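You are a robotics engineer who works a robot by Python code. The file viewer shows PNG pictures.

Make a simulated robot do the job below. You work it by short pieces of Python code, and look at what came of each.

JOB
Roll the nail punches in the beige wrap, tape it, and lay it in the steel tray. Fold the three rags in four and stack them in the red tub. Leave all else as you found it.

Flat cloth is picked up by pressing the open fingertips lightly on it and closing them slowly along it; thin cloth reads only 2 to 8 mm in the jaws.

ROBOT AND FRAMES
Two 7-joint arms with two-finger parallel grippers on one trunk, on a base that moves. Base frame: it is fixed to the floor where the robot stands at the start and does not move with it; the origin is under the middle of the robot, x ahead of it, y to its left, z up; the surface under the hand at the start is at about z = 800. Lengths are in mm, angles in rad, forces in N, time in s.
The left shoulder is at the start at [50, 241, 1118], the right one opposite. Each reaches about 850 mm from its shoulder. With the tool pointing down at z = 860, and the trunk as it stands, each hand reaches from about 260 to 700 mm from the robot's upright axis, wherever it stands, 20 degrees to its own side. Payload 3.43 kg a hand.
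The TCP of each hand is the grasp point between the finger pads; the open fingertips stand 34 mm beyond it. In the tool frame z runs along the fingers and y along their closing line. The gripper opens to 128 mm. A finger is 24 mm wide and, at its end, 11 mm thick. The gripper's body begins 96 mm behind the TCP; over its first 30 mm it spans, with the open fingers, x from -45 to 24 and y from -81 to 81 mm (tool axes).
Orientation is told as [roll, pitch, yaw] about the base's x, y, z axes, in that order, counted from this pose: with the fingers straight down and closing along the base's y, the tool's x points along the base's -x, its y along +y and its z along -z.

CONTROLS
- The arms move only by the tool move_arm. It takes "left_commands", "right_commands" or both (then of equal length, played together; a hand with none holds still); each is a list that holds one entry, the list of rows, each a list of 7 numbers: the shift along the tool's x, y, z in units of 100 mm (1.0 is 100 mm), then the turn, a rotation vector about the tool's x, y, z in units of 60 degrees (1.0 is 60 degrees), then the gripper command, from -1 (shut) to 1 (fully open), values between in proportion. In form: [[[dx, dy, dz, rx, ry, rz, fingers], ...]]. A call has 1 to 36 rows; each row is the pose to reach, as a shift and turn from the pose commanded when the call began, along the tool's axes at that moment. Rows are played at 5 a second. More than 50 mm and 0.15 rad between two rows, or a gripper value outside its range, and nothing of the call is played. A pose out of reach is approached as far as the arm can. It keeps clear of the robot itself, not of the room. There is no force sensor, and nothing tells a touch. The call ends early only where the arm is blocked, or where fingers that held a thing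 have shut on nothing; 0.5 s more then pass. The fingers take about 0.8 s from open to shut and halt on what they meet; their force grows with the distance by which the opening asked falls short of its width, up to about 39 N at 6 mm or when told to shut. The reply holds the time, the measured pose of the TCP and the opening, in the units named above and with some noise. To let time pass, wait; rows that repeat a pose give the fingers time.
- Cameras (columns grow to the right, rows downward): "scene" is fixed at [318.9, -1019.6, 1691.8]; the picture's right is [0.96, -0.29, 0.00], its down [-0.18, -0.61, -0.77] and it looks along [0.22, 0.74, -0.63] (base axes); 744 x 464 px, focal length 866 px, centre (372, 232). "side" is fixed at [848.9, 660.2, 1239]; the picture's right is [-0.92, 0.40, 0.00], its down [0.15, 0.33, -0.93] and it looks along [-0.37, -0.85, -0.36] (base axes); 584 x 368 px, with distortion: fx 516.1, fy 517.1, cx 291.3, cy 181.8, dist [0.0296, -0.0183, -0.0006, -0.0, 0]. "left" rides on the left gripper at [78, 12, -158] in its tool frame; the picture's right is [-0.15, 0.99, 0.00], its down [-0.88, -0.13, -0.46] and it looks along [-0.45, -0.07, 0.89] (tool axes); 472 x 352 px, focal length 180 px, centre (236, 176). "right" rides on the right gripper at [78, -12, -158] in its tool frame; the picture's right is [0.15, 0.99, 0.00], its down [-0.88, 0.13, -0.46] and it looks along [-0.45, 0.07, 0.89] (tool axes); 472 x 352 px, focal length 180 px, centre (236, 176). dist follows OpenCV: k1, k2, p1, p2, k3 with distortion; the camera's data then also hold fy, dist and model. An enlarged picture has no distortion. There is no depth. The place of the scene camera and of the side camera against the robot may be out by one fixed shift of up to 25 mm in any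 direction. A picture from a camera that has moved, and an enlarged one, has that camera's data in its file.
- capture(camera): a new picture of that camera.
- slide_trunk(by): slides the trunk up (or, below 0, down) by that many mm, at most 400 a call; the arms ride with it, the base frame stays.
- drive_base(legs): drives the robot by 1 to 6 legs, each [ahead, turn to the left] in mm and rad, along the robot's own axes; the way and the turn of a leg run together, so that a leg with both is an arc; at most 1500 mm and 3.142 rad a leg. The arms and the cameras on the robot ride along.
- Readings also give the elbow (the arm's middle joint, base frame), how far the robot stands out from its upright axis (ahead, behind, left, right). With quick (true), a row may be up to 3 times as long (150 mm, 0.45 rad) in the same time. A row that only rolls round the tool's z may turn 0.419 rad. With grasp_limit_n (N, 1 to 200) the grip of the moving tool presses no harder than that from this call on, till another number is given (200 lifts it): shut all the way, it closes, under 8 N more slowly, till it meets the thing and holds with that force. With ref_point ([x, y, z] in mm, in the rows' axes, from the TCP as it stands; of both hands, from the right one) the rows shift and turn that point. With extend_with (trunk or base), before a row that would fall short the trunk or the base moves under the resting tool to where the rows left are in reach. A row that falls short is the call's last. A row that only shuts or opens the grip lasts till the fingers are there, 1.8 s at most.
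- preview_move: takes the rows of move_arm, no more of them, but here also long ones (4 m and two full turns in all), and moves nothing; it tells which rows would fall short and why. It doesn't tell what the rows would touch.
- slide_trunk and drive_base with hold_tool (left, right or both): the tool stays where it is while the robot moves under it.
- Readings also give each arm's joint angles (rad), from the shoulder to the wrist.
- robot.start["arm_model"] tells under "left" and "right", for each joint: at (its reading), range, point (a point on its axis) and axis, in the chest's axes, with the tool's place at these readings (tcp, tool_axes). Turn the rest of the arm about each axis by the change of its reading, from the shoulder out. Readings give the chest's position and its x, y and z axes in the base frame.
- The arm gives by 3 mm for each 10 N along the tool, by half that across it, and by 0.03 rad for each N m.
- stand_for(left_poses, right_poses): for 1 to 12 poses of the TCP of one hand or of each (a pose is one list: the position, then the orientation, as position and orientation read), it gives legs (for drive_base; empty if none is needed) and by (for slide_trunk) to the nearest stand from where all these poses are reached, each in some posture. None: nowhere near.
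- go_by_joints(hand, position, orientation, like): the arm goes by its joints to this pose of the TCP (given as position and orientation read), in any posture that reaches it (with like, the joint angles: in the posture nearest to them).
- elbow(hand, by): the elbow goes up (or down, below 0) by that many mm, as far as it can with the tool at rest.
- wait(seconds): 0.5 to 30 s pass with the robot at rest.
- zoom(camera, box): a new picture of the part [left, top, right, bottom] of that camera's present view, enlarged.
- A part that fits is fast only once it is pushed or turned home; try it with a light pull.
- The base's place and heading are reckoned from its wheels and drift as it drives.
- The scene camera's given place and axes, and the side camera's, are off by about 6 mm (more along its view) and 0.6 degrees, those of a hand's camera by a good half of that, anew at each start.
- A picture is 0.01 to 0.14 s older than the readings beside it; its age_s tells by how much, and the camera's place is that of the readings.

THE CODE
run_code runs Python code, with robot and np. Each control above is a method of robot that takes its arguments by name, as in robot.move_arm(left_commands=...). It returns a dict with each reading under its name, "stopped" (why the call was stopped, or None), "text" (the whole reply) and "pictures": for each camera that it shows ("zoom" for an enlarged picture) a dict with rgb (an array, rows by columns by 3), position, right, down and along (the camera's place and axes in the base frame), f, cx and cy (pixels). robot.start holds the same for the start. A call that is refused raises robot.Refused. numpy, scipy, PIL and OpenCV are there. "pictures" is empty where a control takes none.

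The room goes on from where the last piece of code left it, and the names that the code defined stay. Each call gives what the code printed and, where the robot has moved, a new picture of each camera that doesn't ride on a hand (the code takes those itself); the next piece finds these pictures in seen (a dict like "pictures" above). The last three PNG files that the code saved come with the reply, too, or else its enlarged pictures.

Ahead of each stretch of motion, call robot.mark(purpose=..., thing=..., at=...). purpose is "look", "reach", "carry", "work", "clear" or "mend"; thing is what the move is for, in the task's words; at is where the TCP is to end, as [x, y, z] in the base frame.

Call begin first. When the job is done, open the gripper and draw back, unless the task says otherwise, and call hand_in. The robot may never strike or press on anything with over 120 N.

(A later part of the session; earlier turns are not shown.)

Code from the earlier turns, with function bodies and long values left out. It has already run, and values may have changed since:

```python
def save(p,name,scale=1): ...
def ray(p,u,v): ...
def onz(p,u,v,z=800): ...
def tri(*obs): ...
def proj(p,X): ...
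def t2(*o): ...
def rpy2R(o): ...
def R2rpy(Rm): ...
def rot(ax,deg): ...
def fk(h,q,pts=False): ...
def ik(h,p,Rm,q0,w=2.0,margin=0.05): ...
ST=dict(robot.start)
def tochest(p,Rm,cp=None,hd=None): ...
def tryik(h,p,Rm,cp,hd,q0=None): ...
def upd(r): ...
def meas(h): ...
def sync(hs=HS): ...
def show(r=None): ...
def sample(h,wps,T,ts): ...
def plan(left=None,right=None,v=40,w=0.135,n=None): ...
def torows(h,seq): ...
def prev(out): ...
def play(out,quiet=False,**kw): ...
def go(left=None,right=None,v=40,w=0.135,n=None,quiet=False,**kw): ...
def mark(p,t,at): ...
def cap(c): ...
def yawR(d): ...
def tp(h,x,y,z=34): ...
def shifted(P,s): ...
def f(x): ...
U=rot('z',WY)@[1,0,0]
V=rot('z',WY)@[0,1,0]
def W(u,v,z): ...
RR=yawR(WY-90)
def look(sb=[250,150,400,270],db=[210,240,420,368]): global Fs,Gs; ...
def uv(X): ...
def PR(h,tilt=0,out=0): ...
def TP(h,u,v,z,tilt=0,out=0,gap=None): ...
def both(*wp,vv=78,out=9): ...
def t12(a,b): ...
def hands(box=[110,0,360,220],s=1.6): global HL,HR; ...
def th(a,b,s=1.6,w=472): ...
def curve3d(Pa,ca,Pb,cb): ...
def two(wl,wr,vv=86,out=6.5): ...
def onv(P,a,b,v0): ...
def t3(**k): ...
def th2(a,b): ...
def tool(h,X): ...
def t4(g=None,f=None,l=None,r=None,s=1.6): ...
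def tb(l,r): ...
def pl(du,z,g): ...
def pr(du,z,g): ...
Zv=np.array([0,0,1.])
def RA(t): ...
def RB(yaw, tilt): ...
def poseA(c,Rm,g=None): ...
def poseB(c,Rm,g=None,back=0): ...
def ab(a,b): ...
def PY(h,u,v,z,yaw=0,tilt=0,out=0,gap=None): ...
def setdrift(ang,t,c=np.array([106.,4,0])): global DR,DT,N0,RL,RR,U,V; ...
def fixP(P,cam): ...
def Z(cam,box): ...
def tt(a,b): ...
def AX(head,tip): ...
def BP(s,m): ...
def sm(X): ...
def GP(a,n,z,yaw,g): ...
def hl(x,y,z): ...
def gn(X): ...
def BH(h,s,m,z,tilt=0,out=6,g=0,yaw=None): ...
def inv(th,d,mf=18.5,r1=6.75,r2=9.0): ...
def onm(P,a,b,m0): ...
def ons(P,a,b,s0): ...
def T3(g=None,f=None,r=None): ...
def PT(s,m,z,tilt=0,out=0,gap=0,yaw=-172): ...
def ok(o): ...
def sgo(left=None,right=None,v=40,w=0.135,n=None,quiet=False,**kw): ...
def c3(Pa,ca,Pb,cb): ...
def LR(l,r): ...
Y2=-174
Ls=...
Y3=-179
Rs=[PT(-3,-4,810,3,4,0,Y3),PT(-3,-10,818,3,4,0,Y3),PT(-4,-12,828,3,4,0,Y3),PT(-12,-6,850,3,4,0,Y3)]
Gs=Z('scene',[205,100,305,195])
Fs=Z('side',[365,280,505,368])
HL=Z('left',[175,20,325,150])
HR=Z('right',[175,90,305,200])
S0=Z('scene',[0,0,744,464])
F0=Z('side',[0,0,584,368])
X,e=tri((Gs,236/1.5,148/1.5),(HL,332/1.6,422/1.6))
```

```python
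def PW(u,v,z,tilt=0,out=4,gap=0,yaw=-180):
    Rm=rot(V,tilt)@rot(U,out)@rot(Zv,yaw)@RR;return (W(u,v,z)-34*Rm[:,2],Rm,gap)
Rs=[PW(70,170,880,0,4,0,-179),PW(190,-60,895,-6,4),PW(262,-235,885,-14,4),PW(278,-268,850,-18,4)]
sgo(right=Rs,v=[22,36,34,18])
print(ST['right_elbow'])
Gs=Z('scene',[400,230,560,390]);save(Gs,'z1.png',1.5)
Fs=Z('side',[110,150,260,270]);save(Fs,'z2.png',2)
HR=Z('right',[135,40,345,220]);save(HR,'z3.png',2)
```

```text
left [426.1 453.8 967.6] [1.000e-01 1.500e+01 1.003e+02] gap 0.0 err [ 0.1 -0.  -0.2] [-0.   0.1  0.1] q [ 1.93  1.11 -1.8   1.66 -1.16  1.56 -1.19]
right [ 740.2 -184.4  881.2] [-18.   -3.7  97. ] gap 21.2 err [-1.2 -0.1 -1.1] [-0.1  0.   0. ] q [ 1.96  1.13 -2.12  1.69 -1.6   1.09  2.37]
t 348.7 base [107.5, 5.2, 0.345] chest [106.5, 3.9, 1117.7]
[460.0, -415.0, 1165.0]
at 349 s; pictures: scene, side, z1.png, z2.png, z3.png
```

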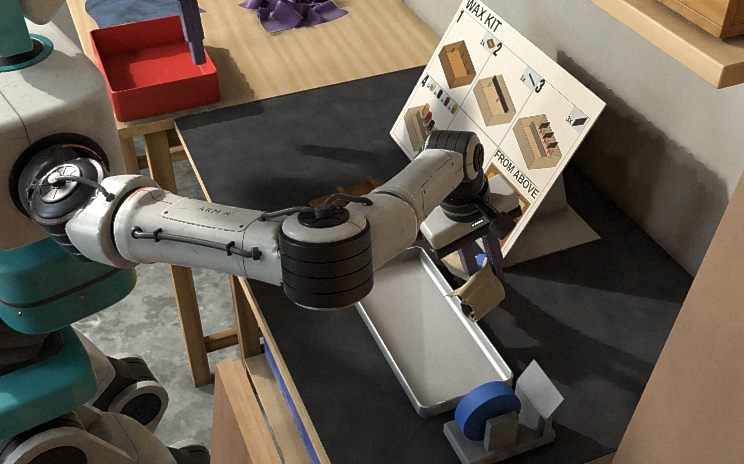

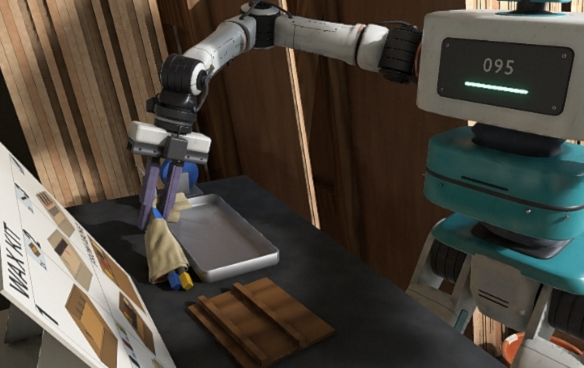

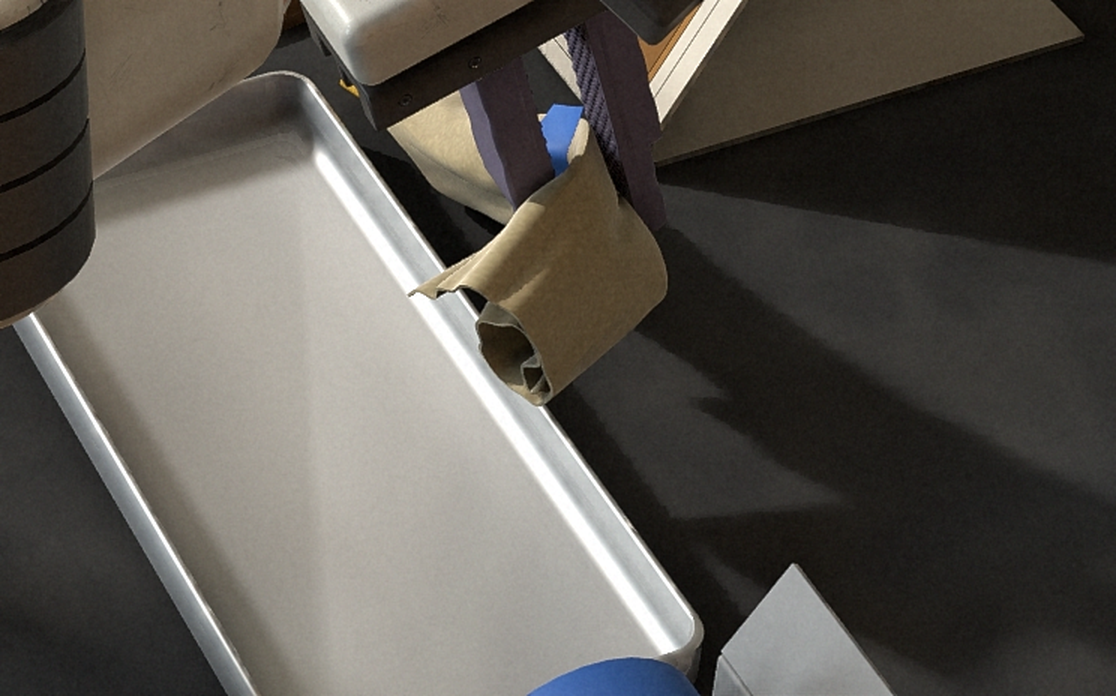

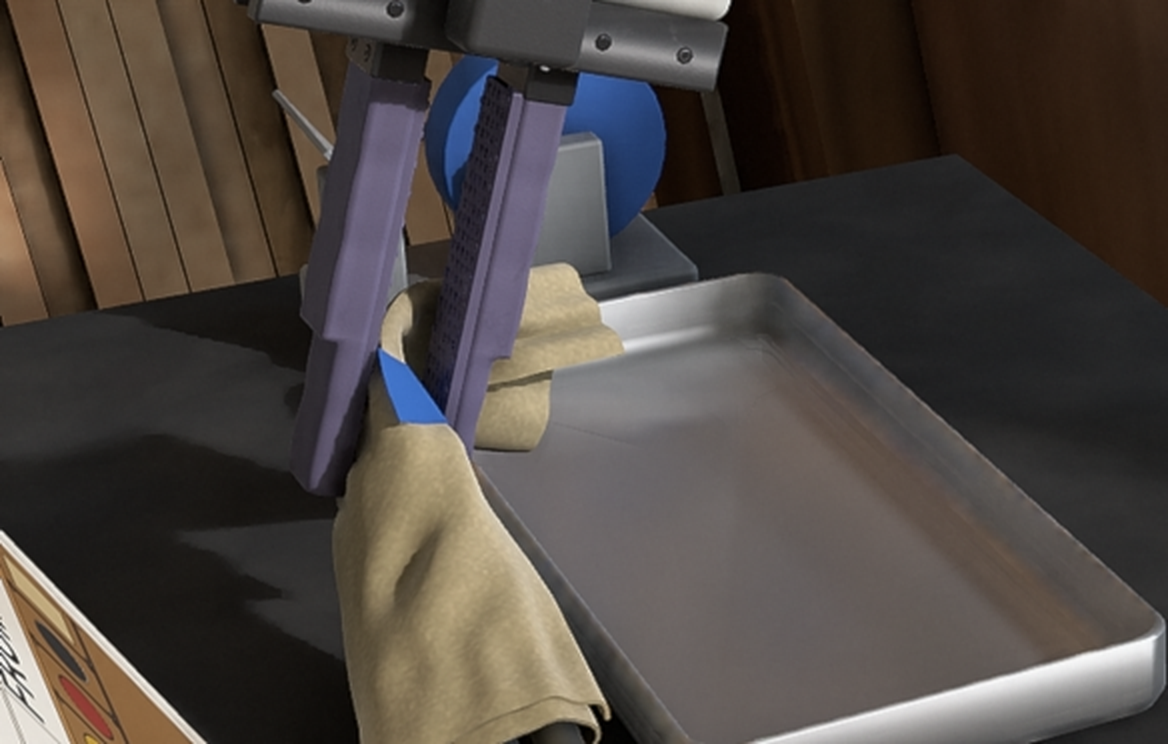

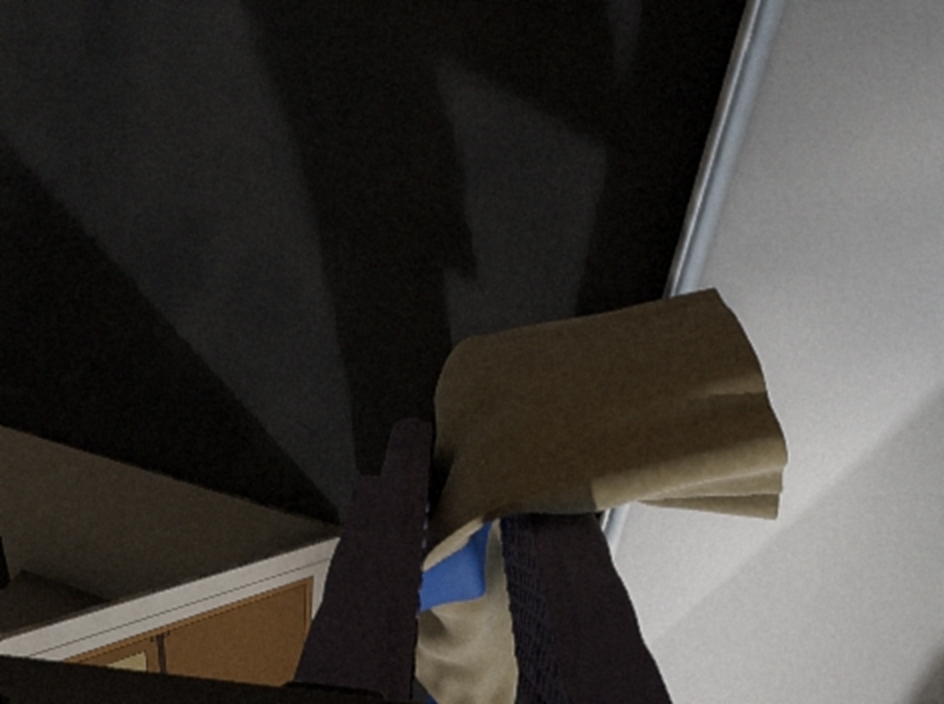

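```python
import inspect
cap('scene');cap('side')
```

```text
at 349 s; pictures: none, as the robot has not moved
```

```python
S=cap('scene');D=cap('side')
save(S,'a.png',1.5);save(D,'b.png',2)
hands([0,0,472,352],1.6)
```

```text
at 349 s; pictures: a.png, b.png, z3.png
```

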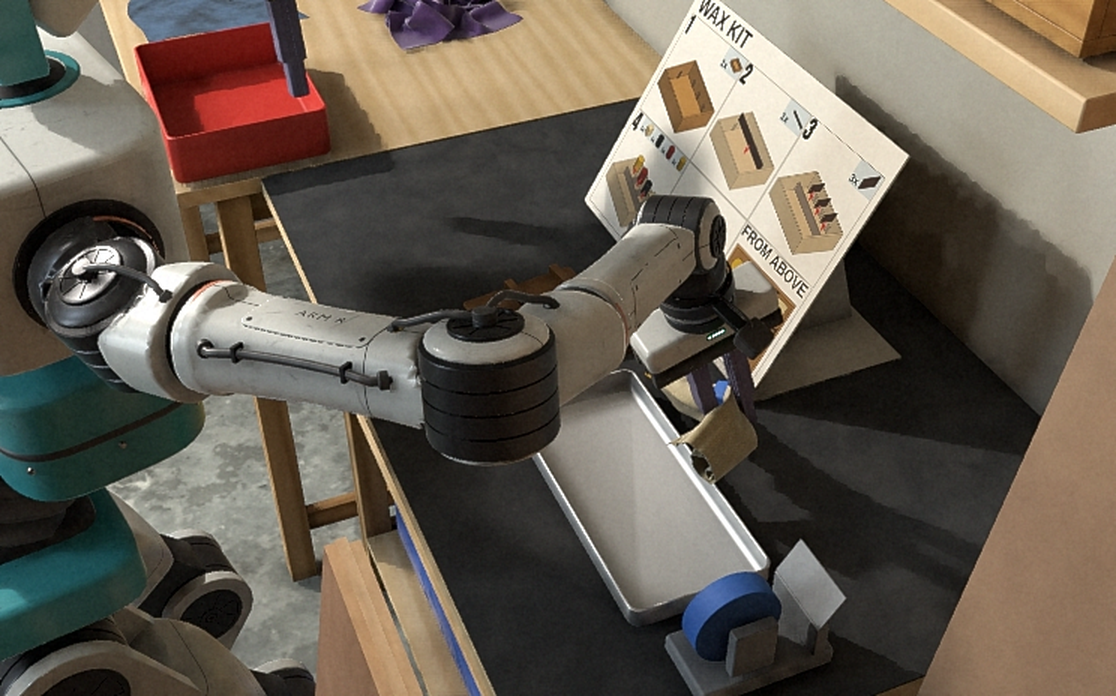

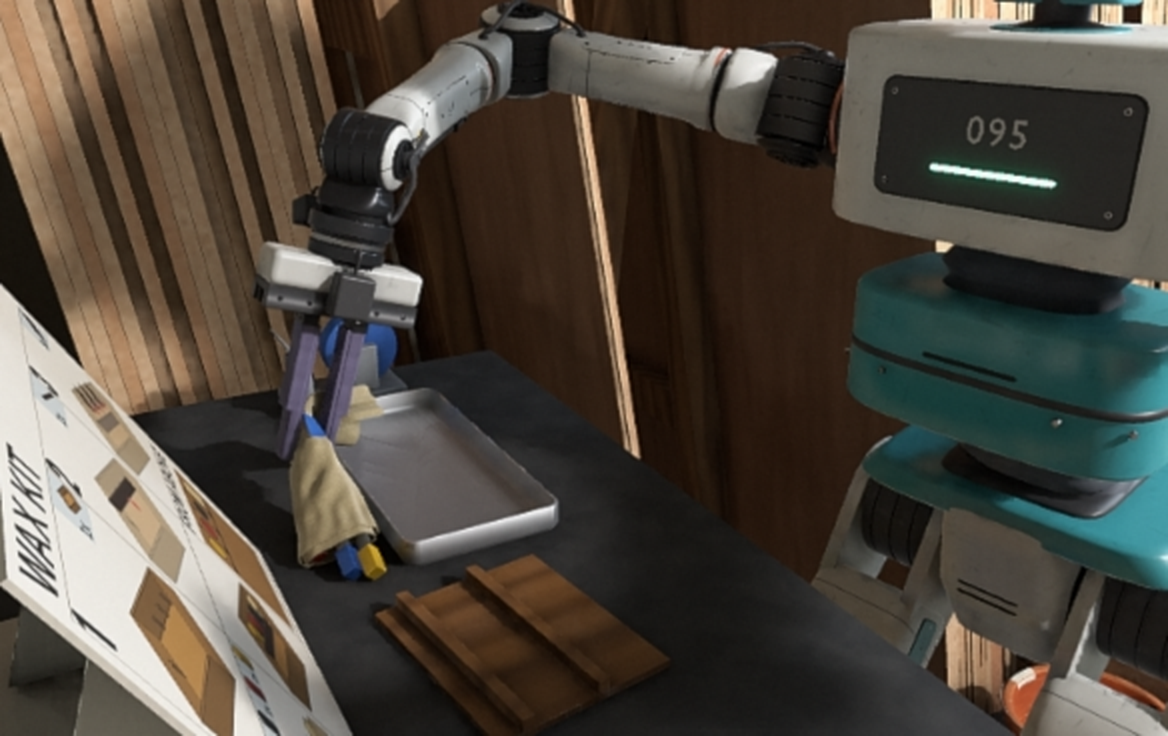

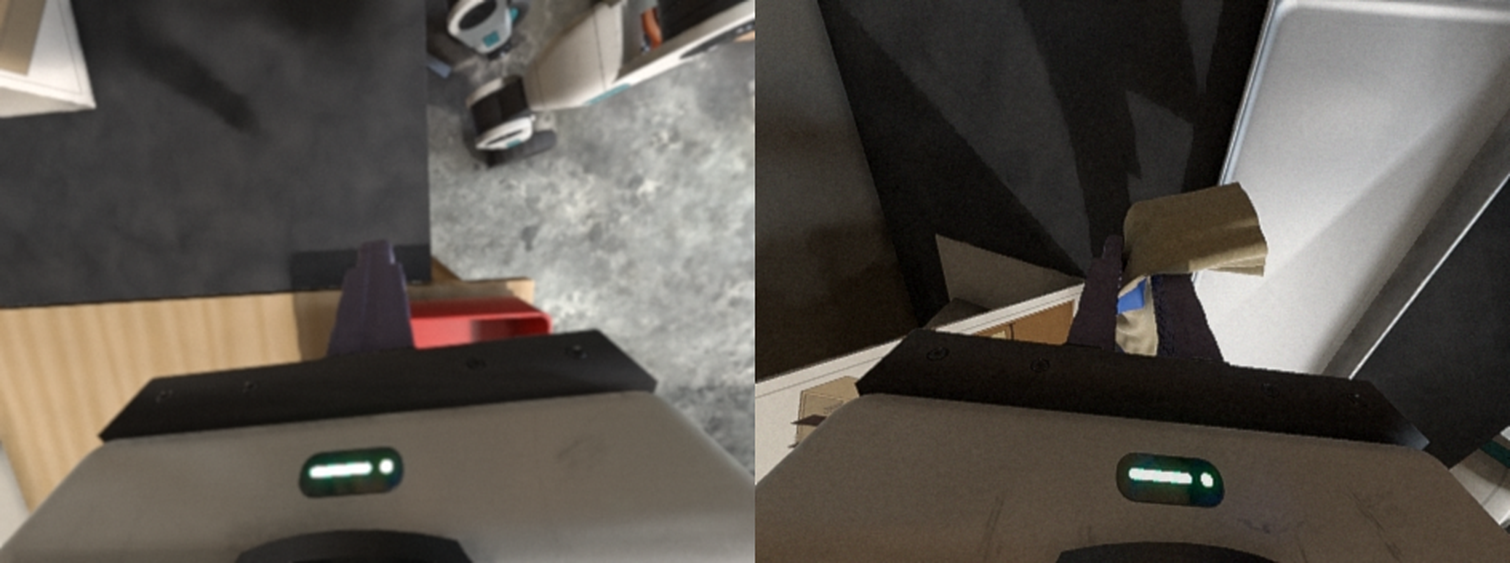

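```python
look([425,220,545,340],[130,180,230,300])
Ks=Z('side',[170,250,350,368]);save(Ks,'z3.png',2)
for n,p in dict(a=(376/2,615/2),b=(533/2,555/2),c=(669/2,660/2)).items():
    print(n,uv(onz(D,p[0],p[1],805.5)))
for n,p in dict(a=(413/2,545/2),b=(556/2,500/2),c=(432/2,390/2)).items():
    print('tray',n,uv(onz(D,p[0],p[1],820)))
print(Gs['rgb'].shape,Fs['rgb'].shape,Ks['rgb'].shape)
```

```text
a [280.6 -56.7 805.5]
b [147.  -72.9 805.5]
c [127.1  88.7 805.5]
tray a [ 231.6 -110.3  820. ]
tray b [ 101.6 -119.2  820. ]
tray c [ 102.9 -394.7  820. ]
(464, 744, 3) (372, 584, 3) (372, 584, 3)
at 349 s; pictures: z1.png, z2.png, z3.png
```

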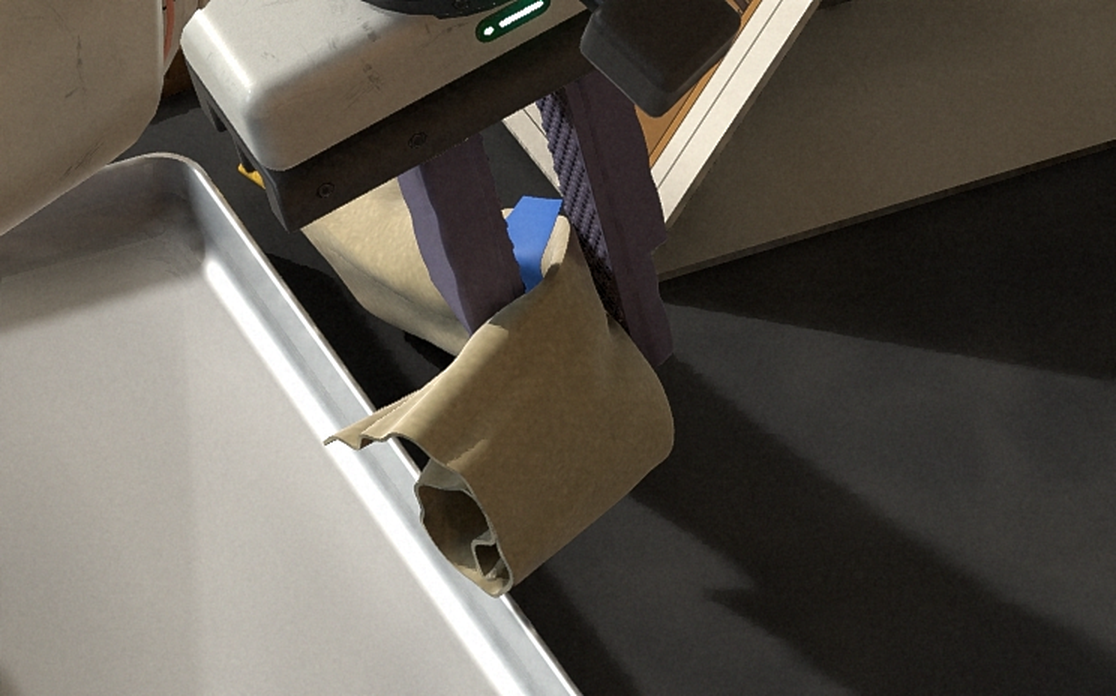

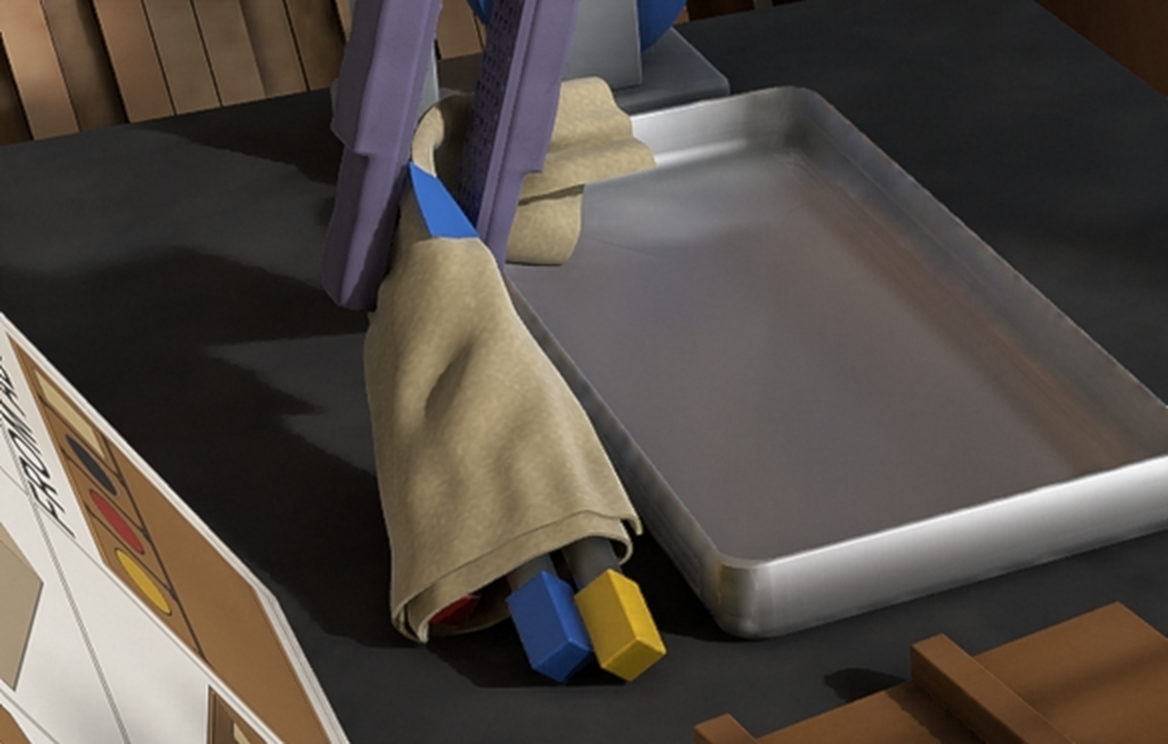

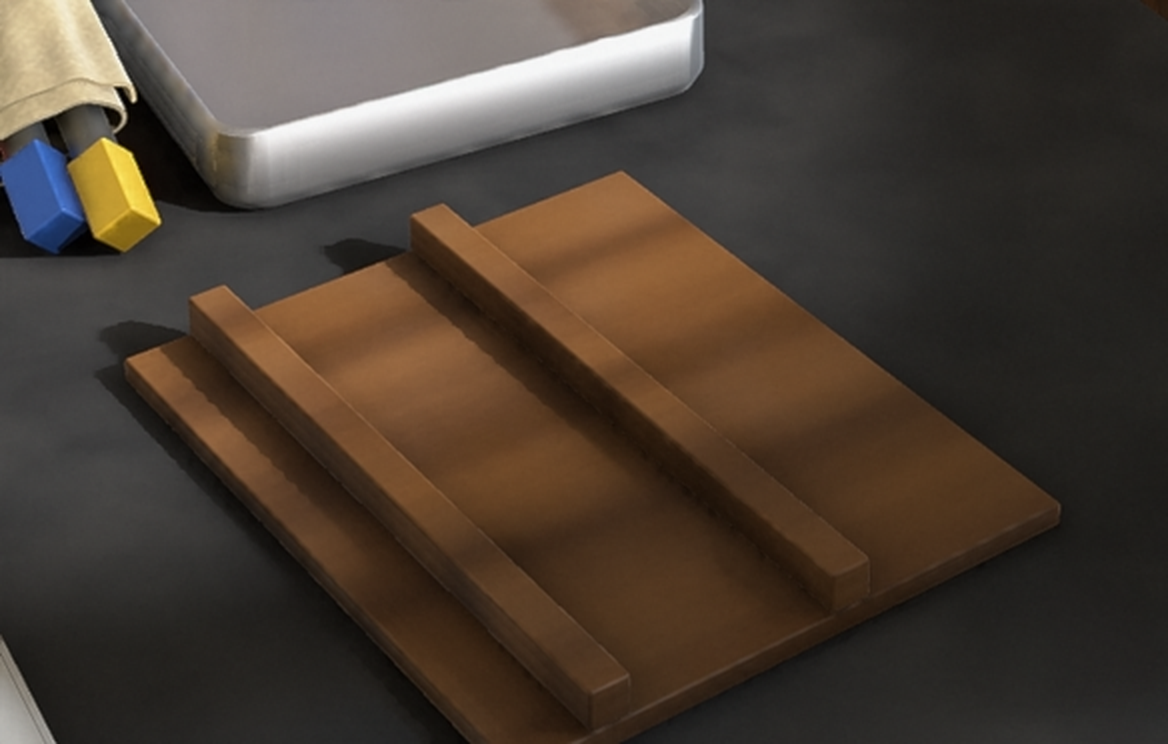

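```python
def g(x,y): return (Gs,x/1.5,y/1.5)
def f(x,y): return (Fs,x/2,y/2)
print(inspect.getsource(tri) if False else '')
def T2(a,b):
    r=tri(a,b); 
    return r
for n,p,z in [('yellow low corner',(628,682),800),('blue low corner',(562,683),800),('mouth left',(422,642),800),('mouth bottom',(470,632),801),('mouth right',(638,533),812),('tray foot',(750,636),800),('poster',(345,740),800)]:
    print(n,uv(onz(Fs,p[0]/2,p[1]/2,z)))
print(T2(g(243,170),f(660,650)))
print(T2(g(328,441),f(654,165)))
print(T2(g(500,596),f(570,262)))
print(T2(g(562,199),f(411,163)))
print(T2(g(520,197),f(478,236)))
show()
for sgn in (1,-1):
    for x in (-12,12):
        X=tp('right',x,sgn*10.6); print(sgn,x,uv(X),proj(Fs,X)*2,proj(Gs,X)*1.5)
```

```text
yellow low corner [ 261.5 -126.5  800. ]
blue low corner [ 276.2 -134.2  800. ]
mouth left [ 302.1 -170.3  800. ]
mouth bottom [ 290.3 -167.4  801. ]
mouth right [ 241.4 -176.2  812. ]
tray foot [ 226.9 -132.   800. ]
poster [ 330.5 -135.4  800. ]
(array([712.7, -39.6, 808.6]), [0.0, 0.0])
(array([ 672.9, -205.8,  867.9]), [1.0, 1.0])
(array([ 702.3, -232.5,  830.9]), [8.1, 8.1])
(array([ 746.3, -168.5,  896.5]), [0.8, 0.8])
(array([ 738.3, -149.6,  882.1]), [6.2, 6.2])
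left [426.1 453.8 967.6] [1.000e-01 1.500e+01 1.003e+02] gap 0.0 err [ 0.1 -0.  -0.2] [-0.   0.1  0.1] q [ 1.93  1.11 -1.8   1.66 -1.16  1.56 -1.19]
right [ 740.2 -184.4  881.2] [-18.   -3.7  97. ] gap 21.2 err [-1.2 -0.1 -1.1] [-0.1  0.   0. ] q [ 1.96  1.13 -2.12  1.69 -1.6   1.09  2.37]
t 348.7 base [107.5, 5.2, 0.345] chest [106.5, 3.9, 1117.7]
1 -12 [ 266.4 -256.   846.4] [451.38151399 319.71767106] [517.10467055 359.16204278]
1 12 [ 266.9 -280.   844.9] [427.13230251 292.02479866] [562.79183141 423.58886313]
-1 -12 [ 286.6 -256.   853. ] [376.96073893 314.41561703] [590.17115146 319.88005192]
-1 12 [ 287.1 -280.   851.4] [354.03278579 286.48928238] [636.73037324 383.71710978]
at 349 s; pictures: none, as the robot has not moved
```

```python
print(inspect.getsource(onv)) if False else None
bl=uv(onz(S,585/1.5,201/1.5,802)); print('bl',bl)
br=uv(onz(Gs,655/1.5,250/1.5,802)); print('br?',br)
br2=uv(onz(Gs,660/1.5,275/1.5,802)); print('foot',br2)
for v0 in (-170,-180,-190,-200):
    print(v0,uv(onv(S,908/1.5,155/1.5,v0)) if True else None, uv(onv(Gs,668/1.5,222/1.5,v0)), uv(onv(Gs,820/1.5,3/1.5,v0)))
for X in ([712.7,-39.6,808.6],[672.9,-205.8,867.9],[702.3,-232.5,830.9],[746.3,-168.5,896.5]): print(uv(np.array(X)))
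print(uv(onv(D,0,285/2,-180)),uv(onv(D,268/2,552/2,-180)))
print(uv(onz(Fs,272/2,592/2,802)),uv(onz(D,352/2,735/2,802)))
```

```text
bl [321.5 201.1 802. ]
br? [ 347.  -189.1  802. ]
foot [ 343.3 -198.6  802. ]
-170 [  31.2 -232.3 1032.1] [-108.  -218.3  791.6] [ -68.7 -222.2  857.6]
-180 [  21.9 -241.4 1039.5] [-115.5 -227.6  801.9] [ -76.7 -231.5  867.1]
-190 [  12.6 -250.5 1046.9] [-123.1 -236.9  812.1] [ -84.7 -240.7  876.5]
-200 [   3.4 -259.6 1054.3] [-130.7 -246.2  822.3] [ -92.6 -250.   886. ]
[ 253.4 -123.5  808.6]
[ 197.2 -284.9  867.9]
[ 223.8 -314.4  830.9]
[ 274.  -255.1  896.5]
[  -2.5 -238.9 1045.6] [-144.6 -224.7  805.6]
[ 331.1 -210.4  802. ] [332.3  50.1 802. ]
at 349 s; pictures: none, as the robot has not moved
```

```python
for v0 in (-180,-200,-210):
    print(v0,onv(S,908/1.5,155/1.5,v0), onv(Gs,668/1.5,222/1.5,v0), onv(Gs,820/1.5,3/1.5,v0), onv(D,0,285/2,v0),onv(D,268/2,552/2,v0))
```

```text
-180 [ 494.1 -180.  1039.5] [ 356.  -180.   801.9] [ 395.  -180.   867.1] [ 469.6 -180.  1045.6] [ 326.8 -180.   805.6]
-200 [ 477.5 -200.  1054.3] [ 342.8 -200.   822.3] [ 381. -200.  886.] [ 469.9 -200.  1040.3] [ 323.3 -200.   793.8]
-210 [ 469.2 -210.  1061.7] [ 336.2 -210.   832.5] [ 374.  -210.   895.5] [ 470.  -210.  1037.7] [ 321.5 -210.   788. ]
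at 349 s; pictures: none, as the robot has not moved
```

```python
for yaw,out in [(10,55),(15,55),(20,55),(20,50),(25,58)]:
    o=plan(left=[PY('left',235,20,880,yaw,0,out,0),PY('left',258,-90,825,yaw,0,out,0),PY('left',260,-120,809,yaw,0,out,0),PY('left',268,-195,809,yaw,0,out,0)])
    print(yaw,out,ok(o))
o=plan(right=[PW(276,-277,826,-12,9,0),PW(275,-281,806,-5,12,0)],v=12);print(ok(o))
```

```text
10 55 (False, "left hand would fall short: row 16, 17, 18 (row 16: the arm would meet the robot's body; short by 4.0 mm and 0.0 rad; no clear posture reaches the last pose from here; it does with the base 100.0 mm ahead and 0.0 to the left; it does with the tool turned by [0")
15 55 (False, "left hand would fall short: row 17, 18 (row 17: the arm would meet the robot's body; short by 4.0 mm and 0.0 rad; no clear posture reaches the last pose from here; it does with the base 100.0 mm ahead and 0.0 to the left; it does with the tool turned by [0.105")
20 55 (False, "left hand would fall short: row 18 (row 18: the arm would meet the robot's body; short by 20.0 mm and 0.0 rad; the last pose is in reach with the trunk moved by -100.0 mm; with extend_with the robot looks for a place from which the rows are in reach)")
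20 50 (False, "left hand would fall short: row 18 (row 18: the arm would meet the robot's body; short by 31.0 mm and 0.0 rad; no clear posture reaches the last pose from here; it does with the base 100.0 mm ahead and 0.0 to the left; it does with the tool turned by [-0.227, ")
25 58 (True, 'every row is in reach')
(True, 'every row is in reach')
at 349 s; pictures: scene, side
```

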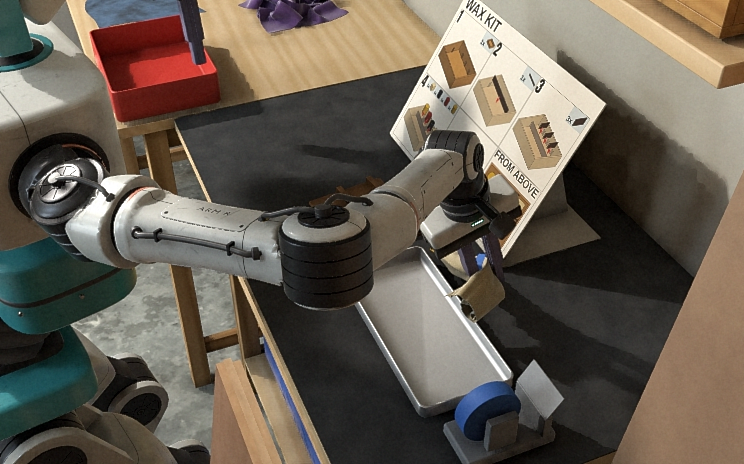

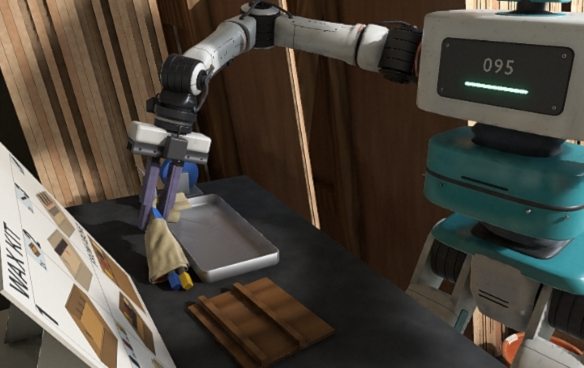

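```python
Lst=PY('left',245,-88,832,22,0,57,0)
mark('mend','beige wrap with nail punches',Lst[0])
sgo(left=[PY('left',205,170,915,12,0,38,0),PY('left',228,0,875,20,0,52,0),Lst],
    right=[PW(277,-273,838,-15,7,0),PW(276,-278,822,-10,10,0),PW(275,-281,807,-5,12,0)],v=[45,35,22])
look([425,220,545,340],[130,200,230,310]);hands([110,0,360,220])
```

```text
left [687.2  19.4 849.6] [1.000e-01 5.720e+01 1.177e+02] gap 0.0 err [-0.3 -0.7 -0.9] [-0.2 -0.  -0.1] q [ 1.34  0.09 -1.68  1.07 -0.94  0.53 -0.94]
right [ 747.4 -200.8  842.4] [ -5.1 -12.   96.5] gap 19.4 err [-0.3  0.7  2.3] [ 0.   0.  -0.3] q [ 1.79  1.06 -2.06  1.35 -1.23  1.14  2.  ]
t 352.9 base [107.5, 5.2, 0.345] chest [106.2, 4.1, 1118.3]
at 353 s; pictures: scene, side, z1.png, z2.png, z3.png
```

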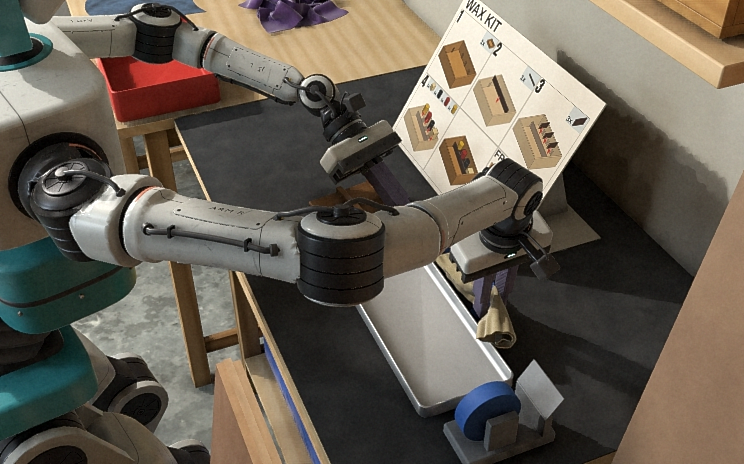

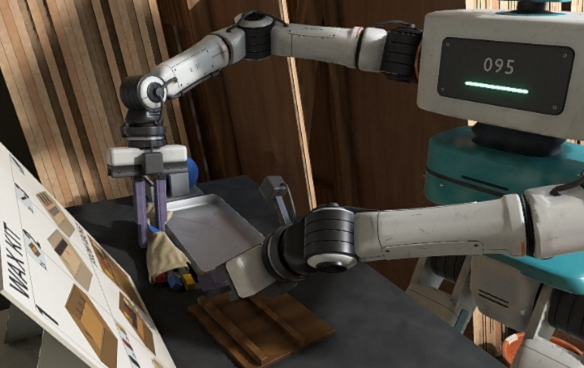

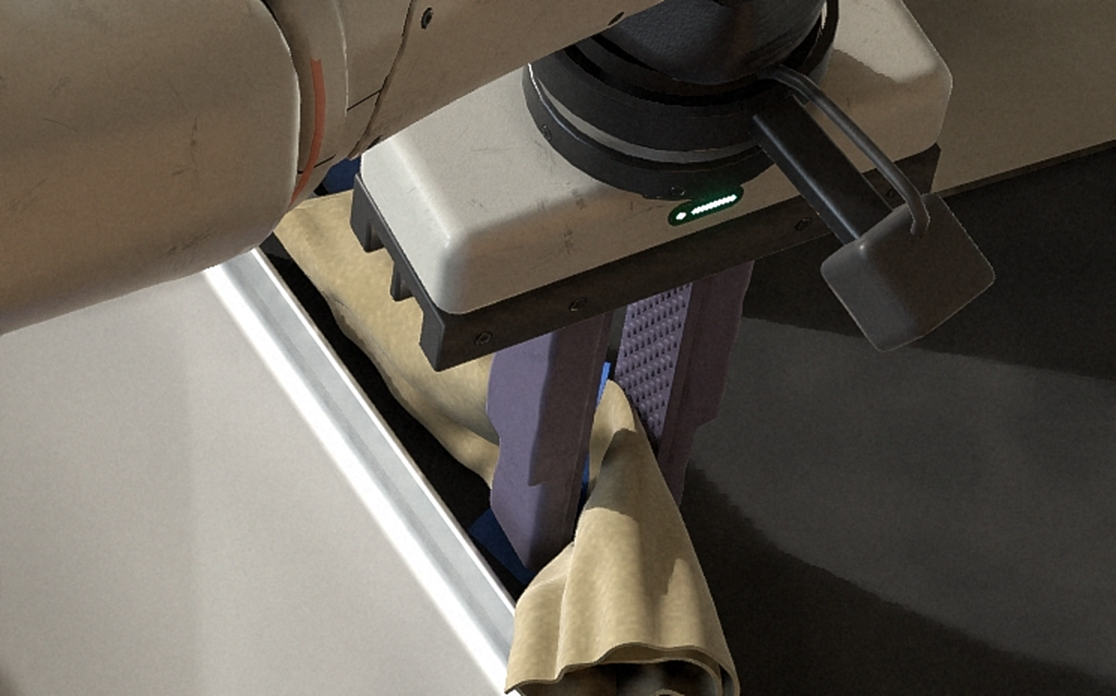

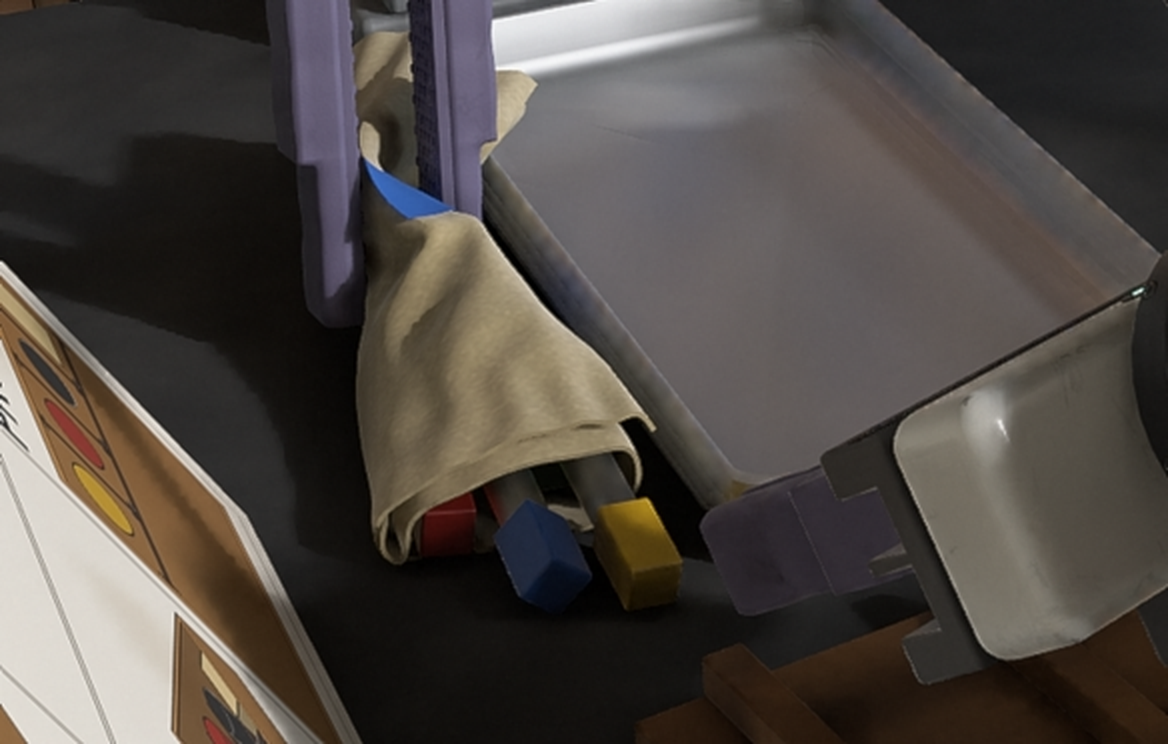

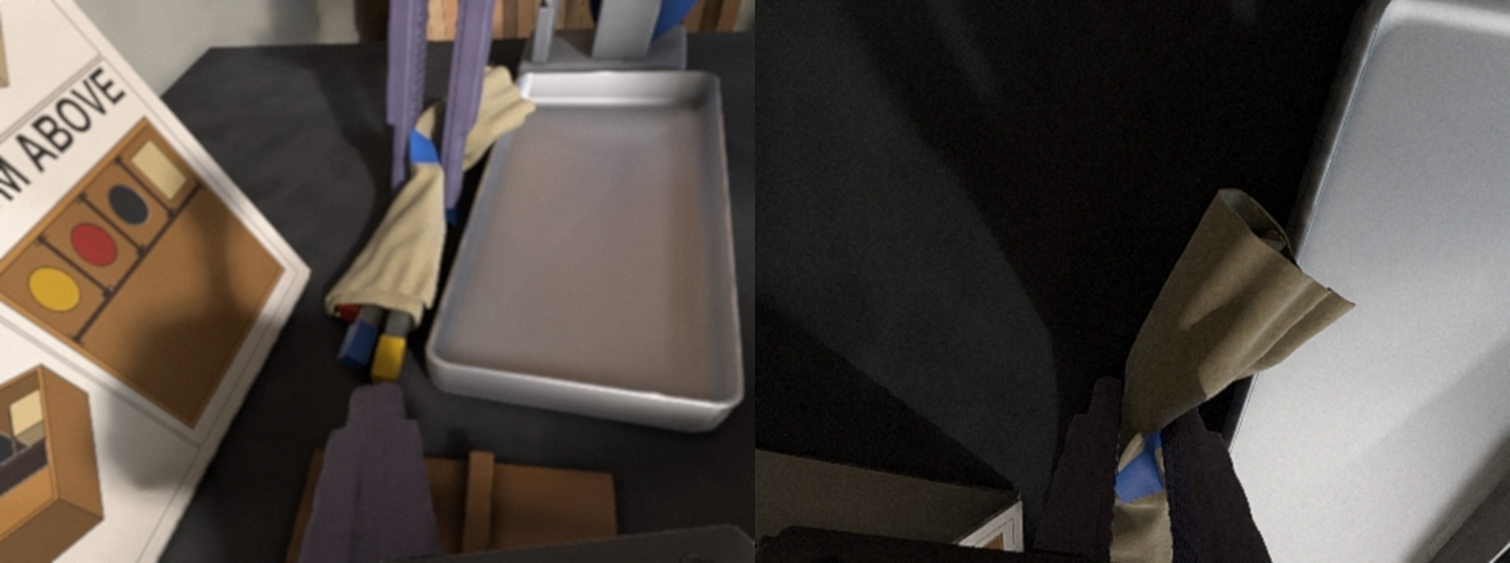

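```python
Rq=PW(277,-283,880,-3,10,46)
mark('clear','beige wrap with nail punches',Rq[0])
sgo(right=[PW(275,-281,810,-5,12,30),PW(276,-281,814,-5,12,44),Rq],v=30,n=[2,2,3],grasp_limit_n=200)
look([425,230,565,370],[130,200,230,310])
HL=Z('left',[180,30,350,250]);HR=Z('right',[160,60,380,352])
from PIL import Image
a=HL['rgb'];b=HR['rgb'];Image.fromarray(np.hstack([a,b])).resize((int(2*a.shape[1]*1.6),int(a.shape[0]*1.6))).save('z3.png')
```

```text
left [687.2  19.5 849.7] [  0.   57.1 117.6] gap 0.0 err [-0.3 -0.6 -0.8] [-0.1 -0.1 -0.2] q [ 1.34  0.1  -1.68  1.08 -0.95  0.53 -0.94]
right [ 750.5 -202.4  912.6] [ -2.9 -10.1  96. ] gap 44.3 err [-0.4 -0.4 -0.8] [ 0.1  0.1 -0.3] q [ 1.91  1.02 -2.02  1.3  -1.22  1.35  2.02]
t 354.9 base [107.5, 5.2, 0.345] chest [106.5, 3.9, 1118.2]
at 355 s; pictures: scene, side, z1.png, z2.png, z3.png
```

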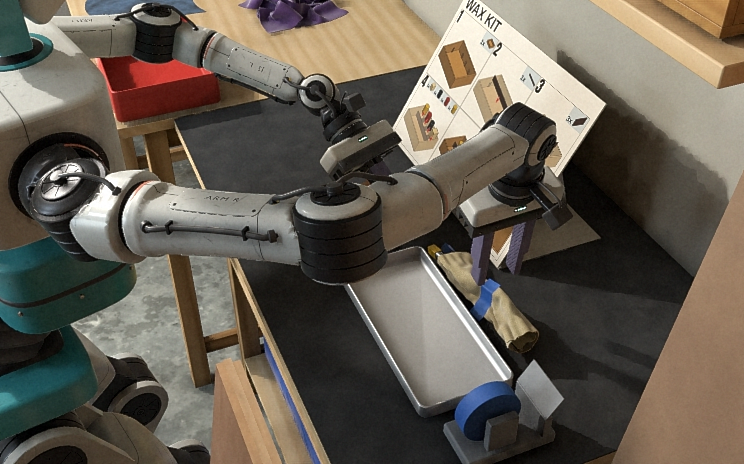

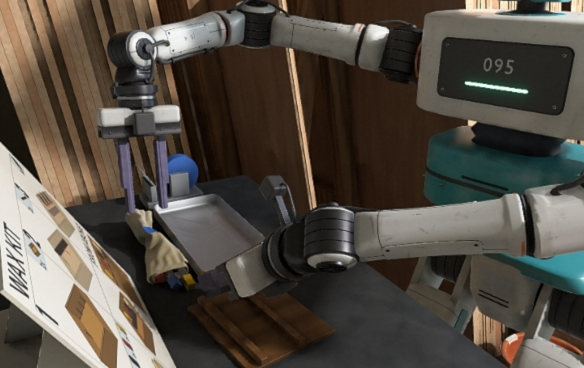

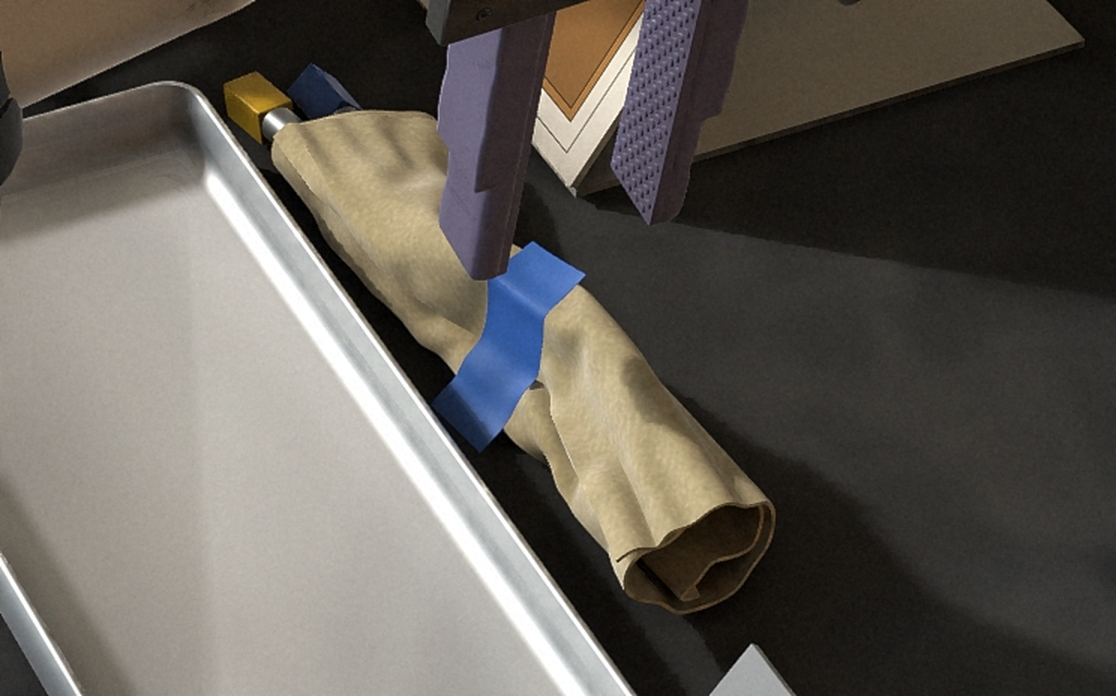

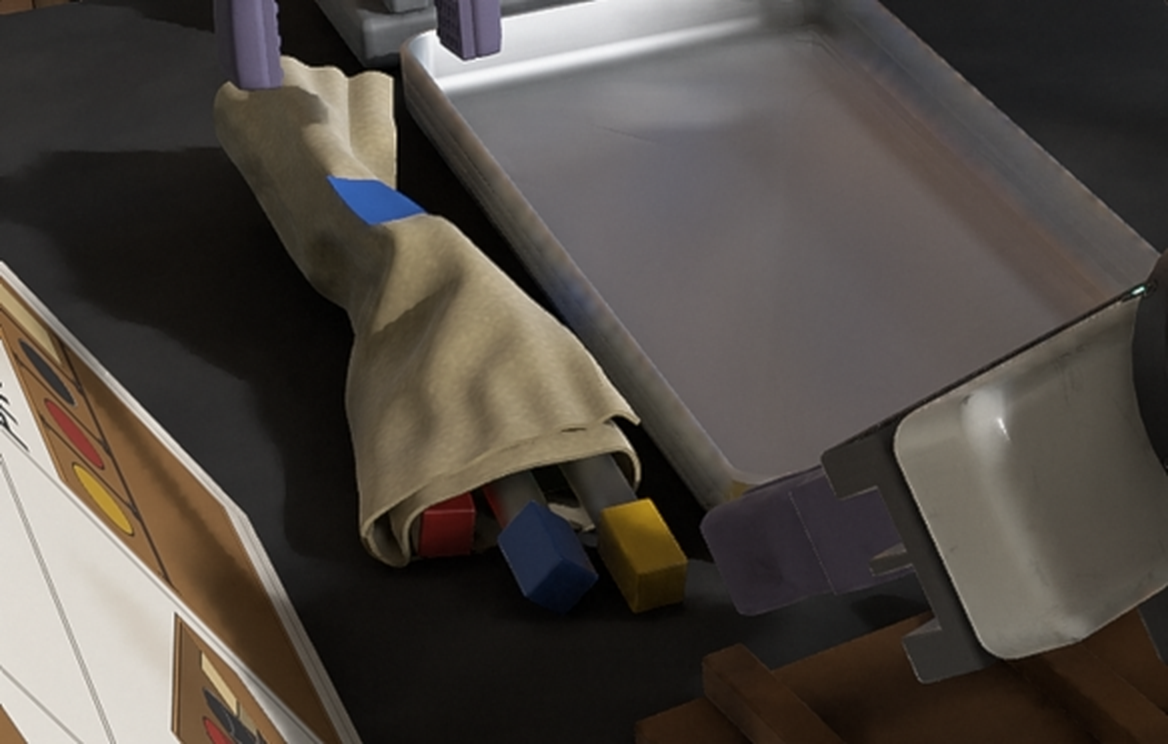

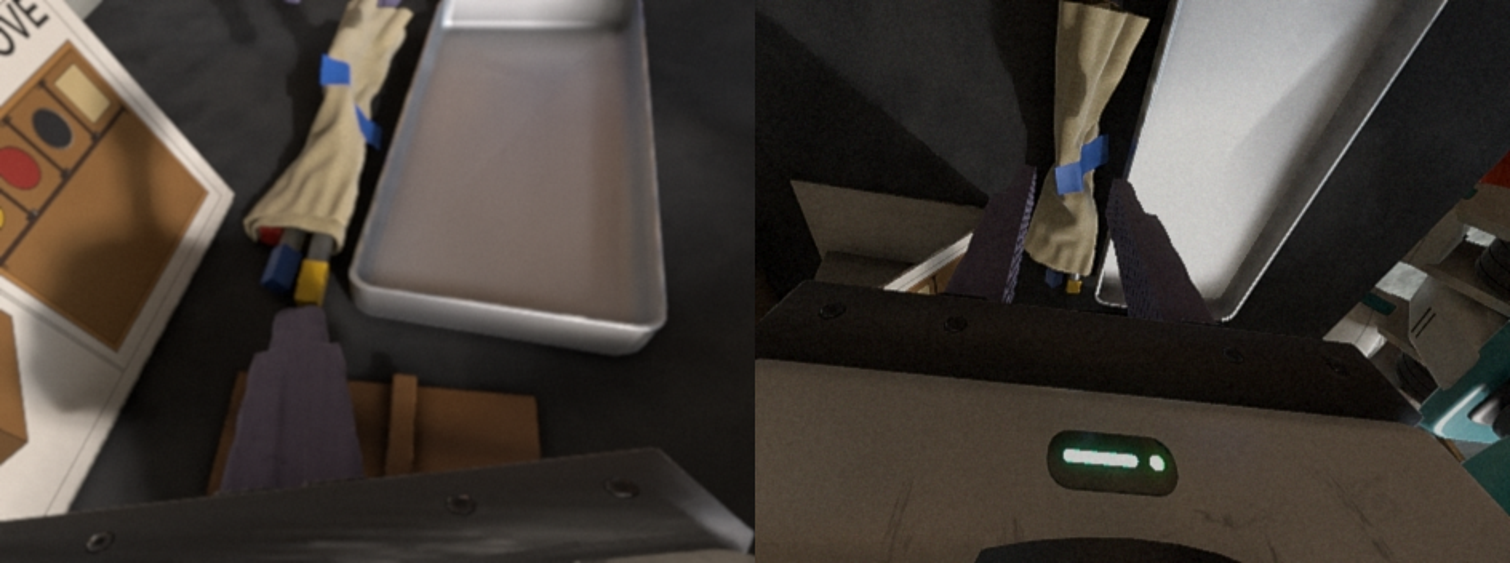

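```python
G2=Z('scene',[465,275,515,325]);save(G2,'z1.png',1.5)
F2=Z('side',[145,258,205,298]);save(F2,'z2.png',2)
L2=Z('left',[195,160,275,245]);save(L2,'z3.png',2.2)
print(L2['rgb'].shape)
```

```text
(352, 472, 3)
at 355 s; pictures: z1.png, z2.png, z3.png
```

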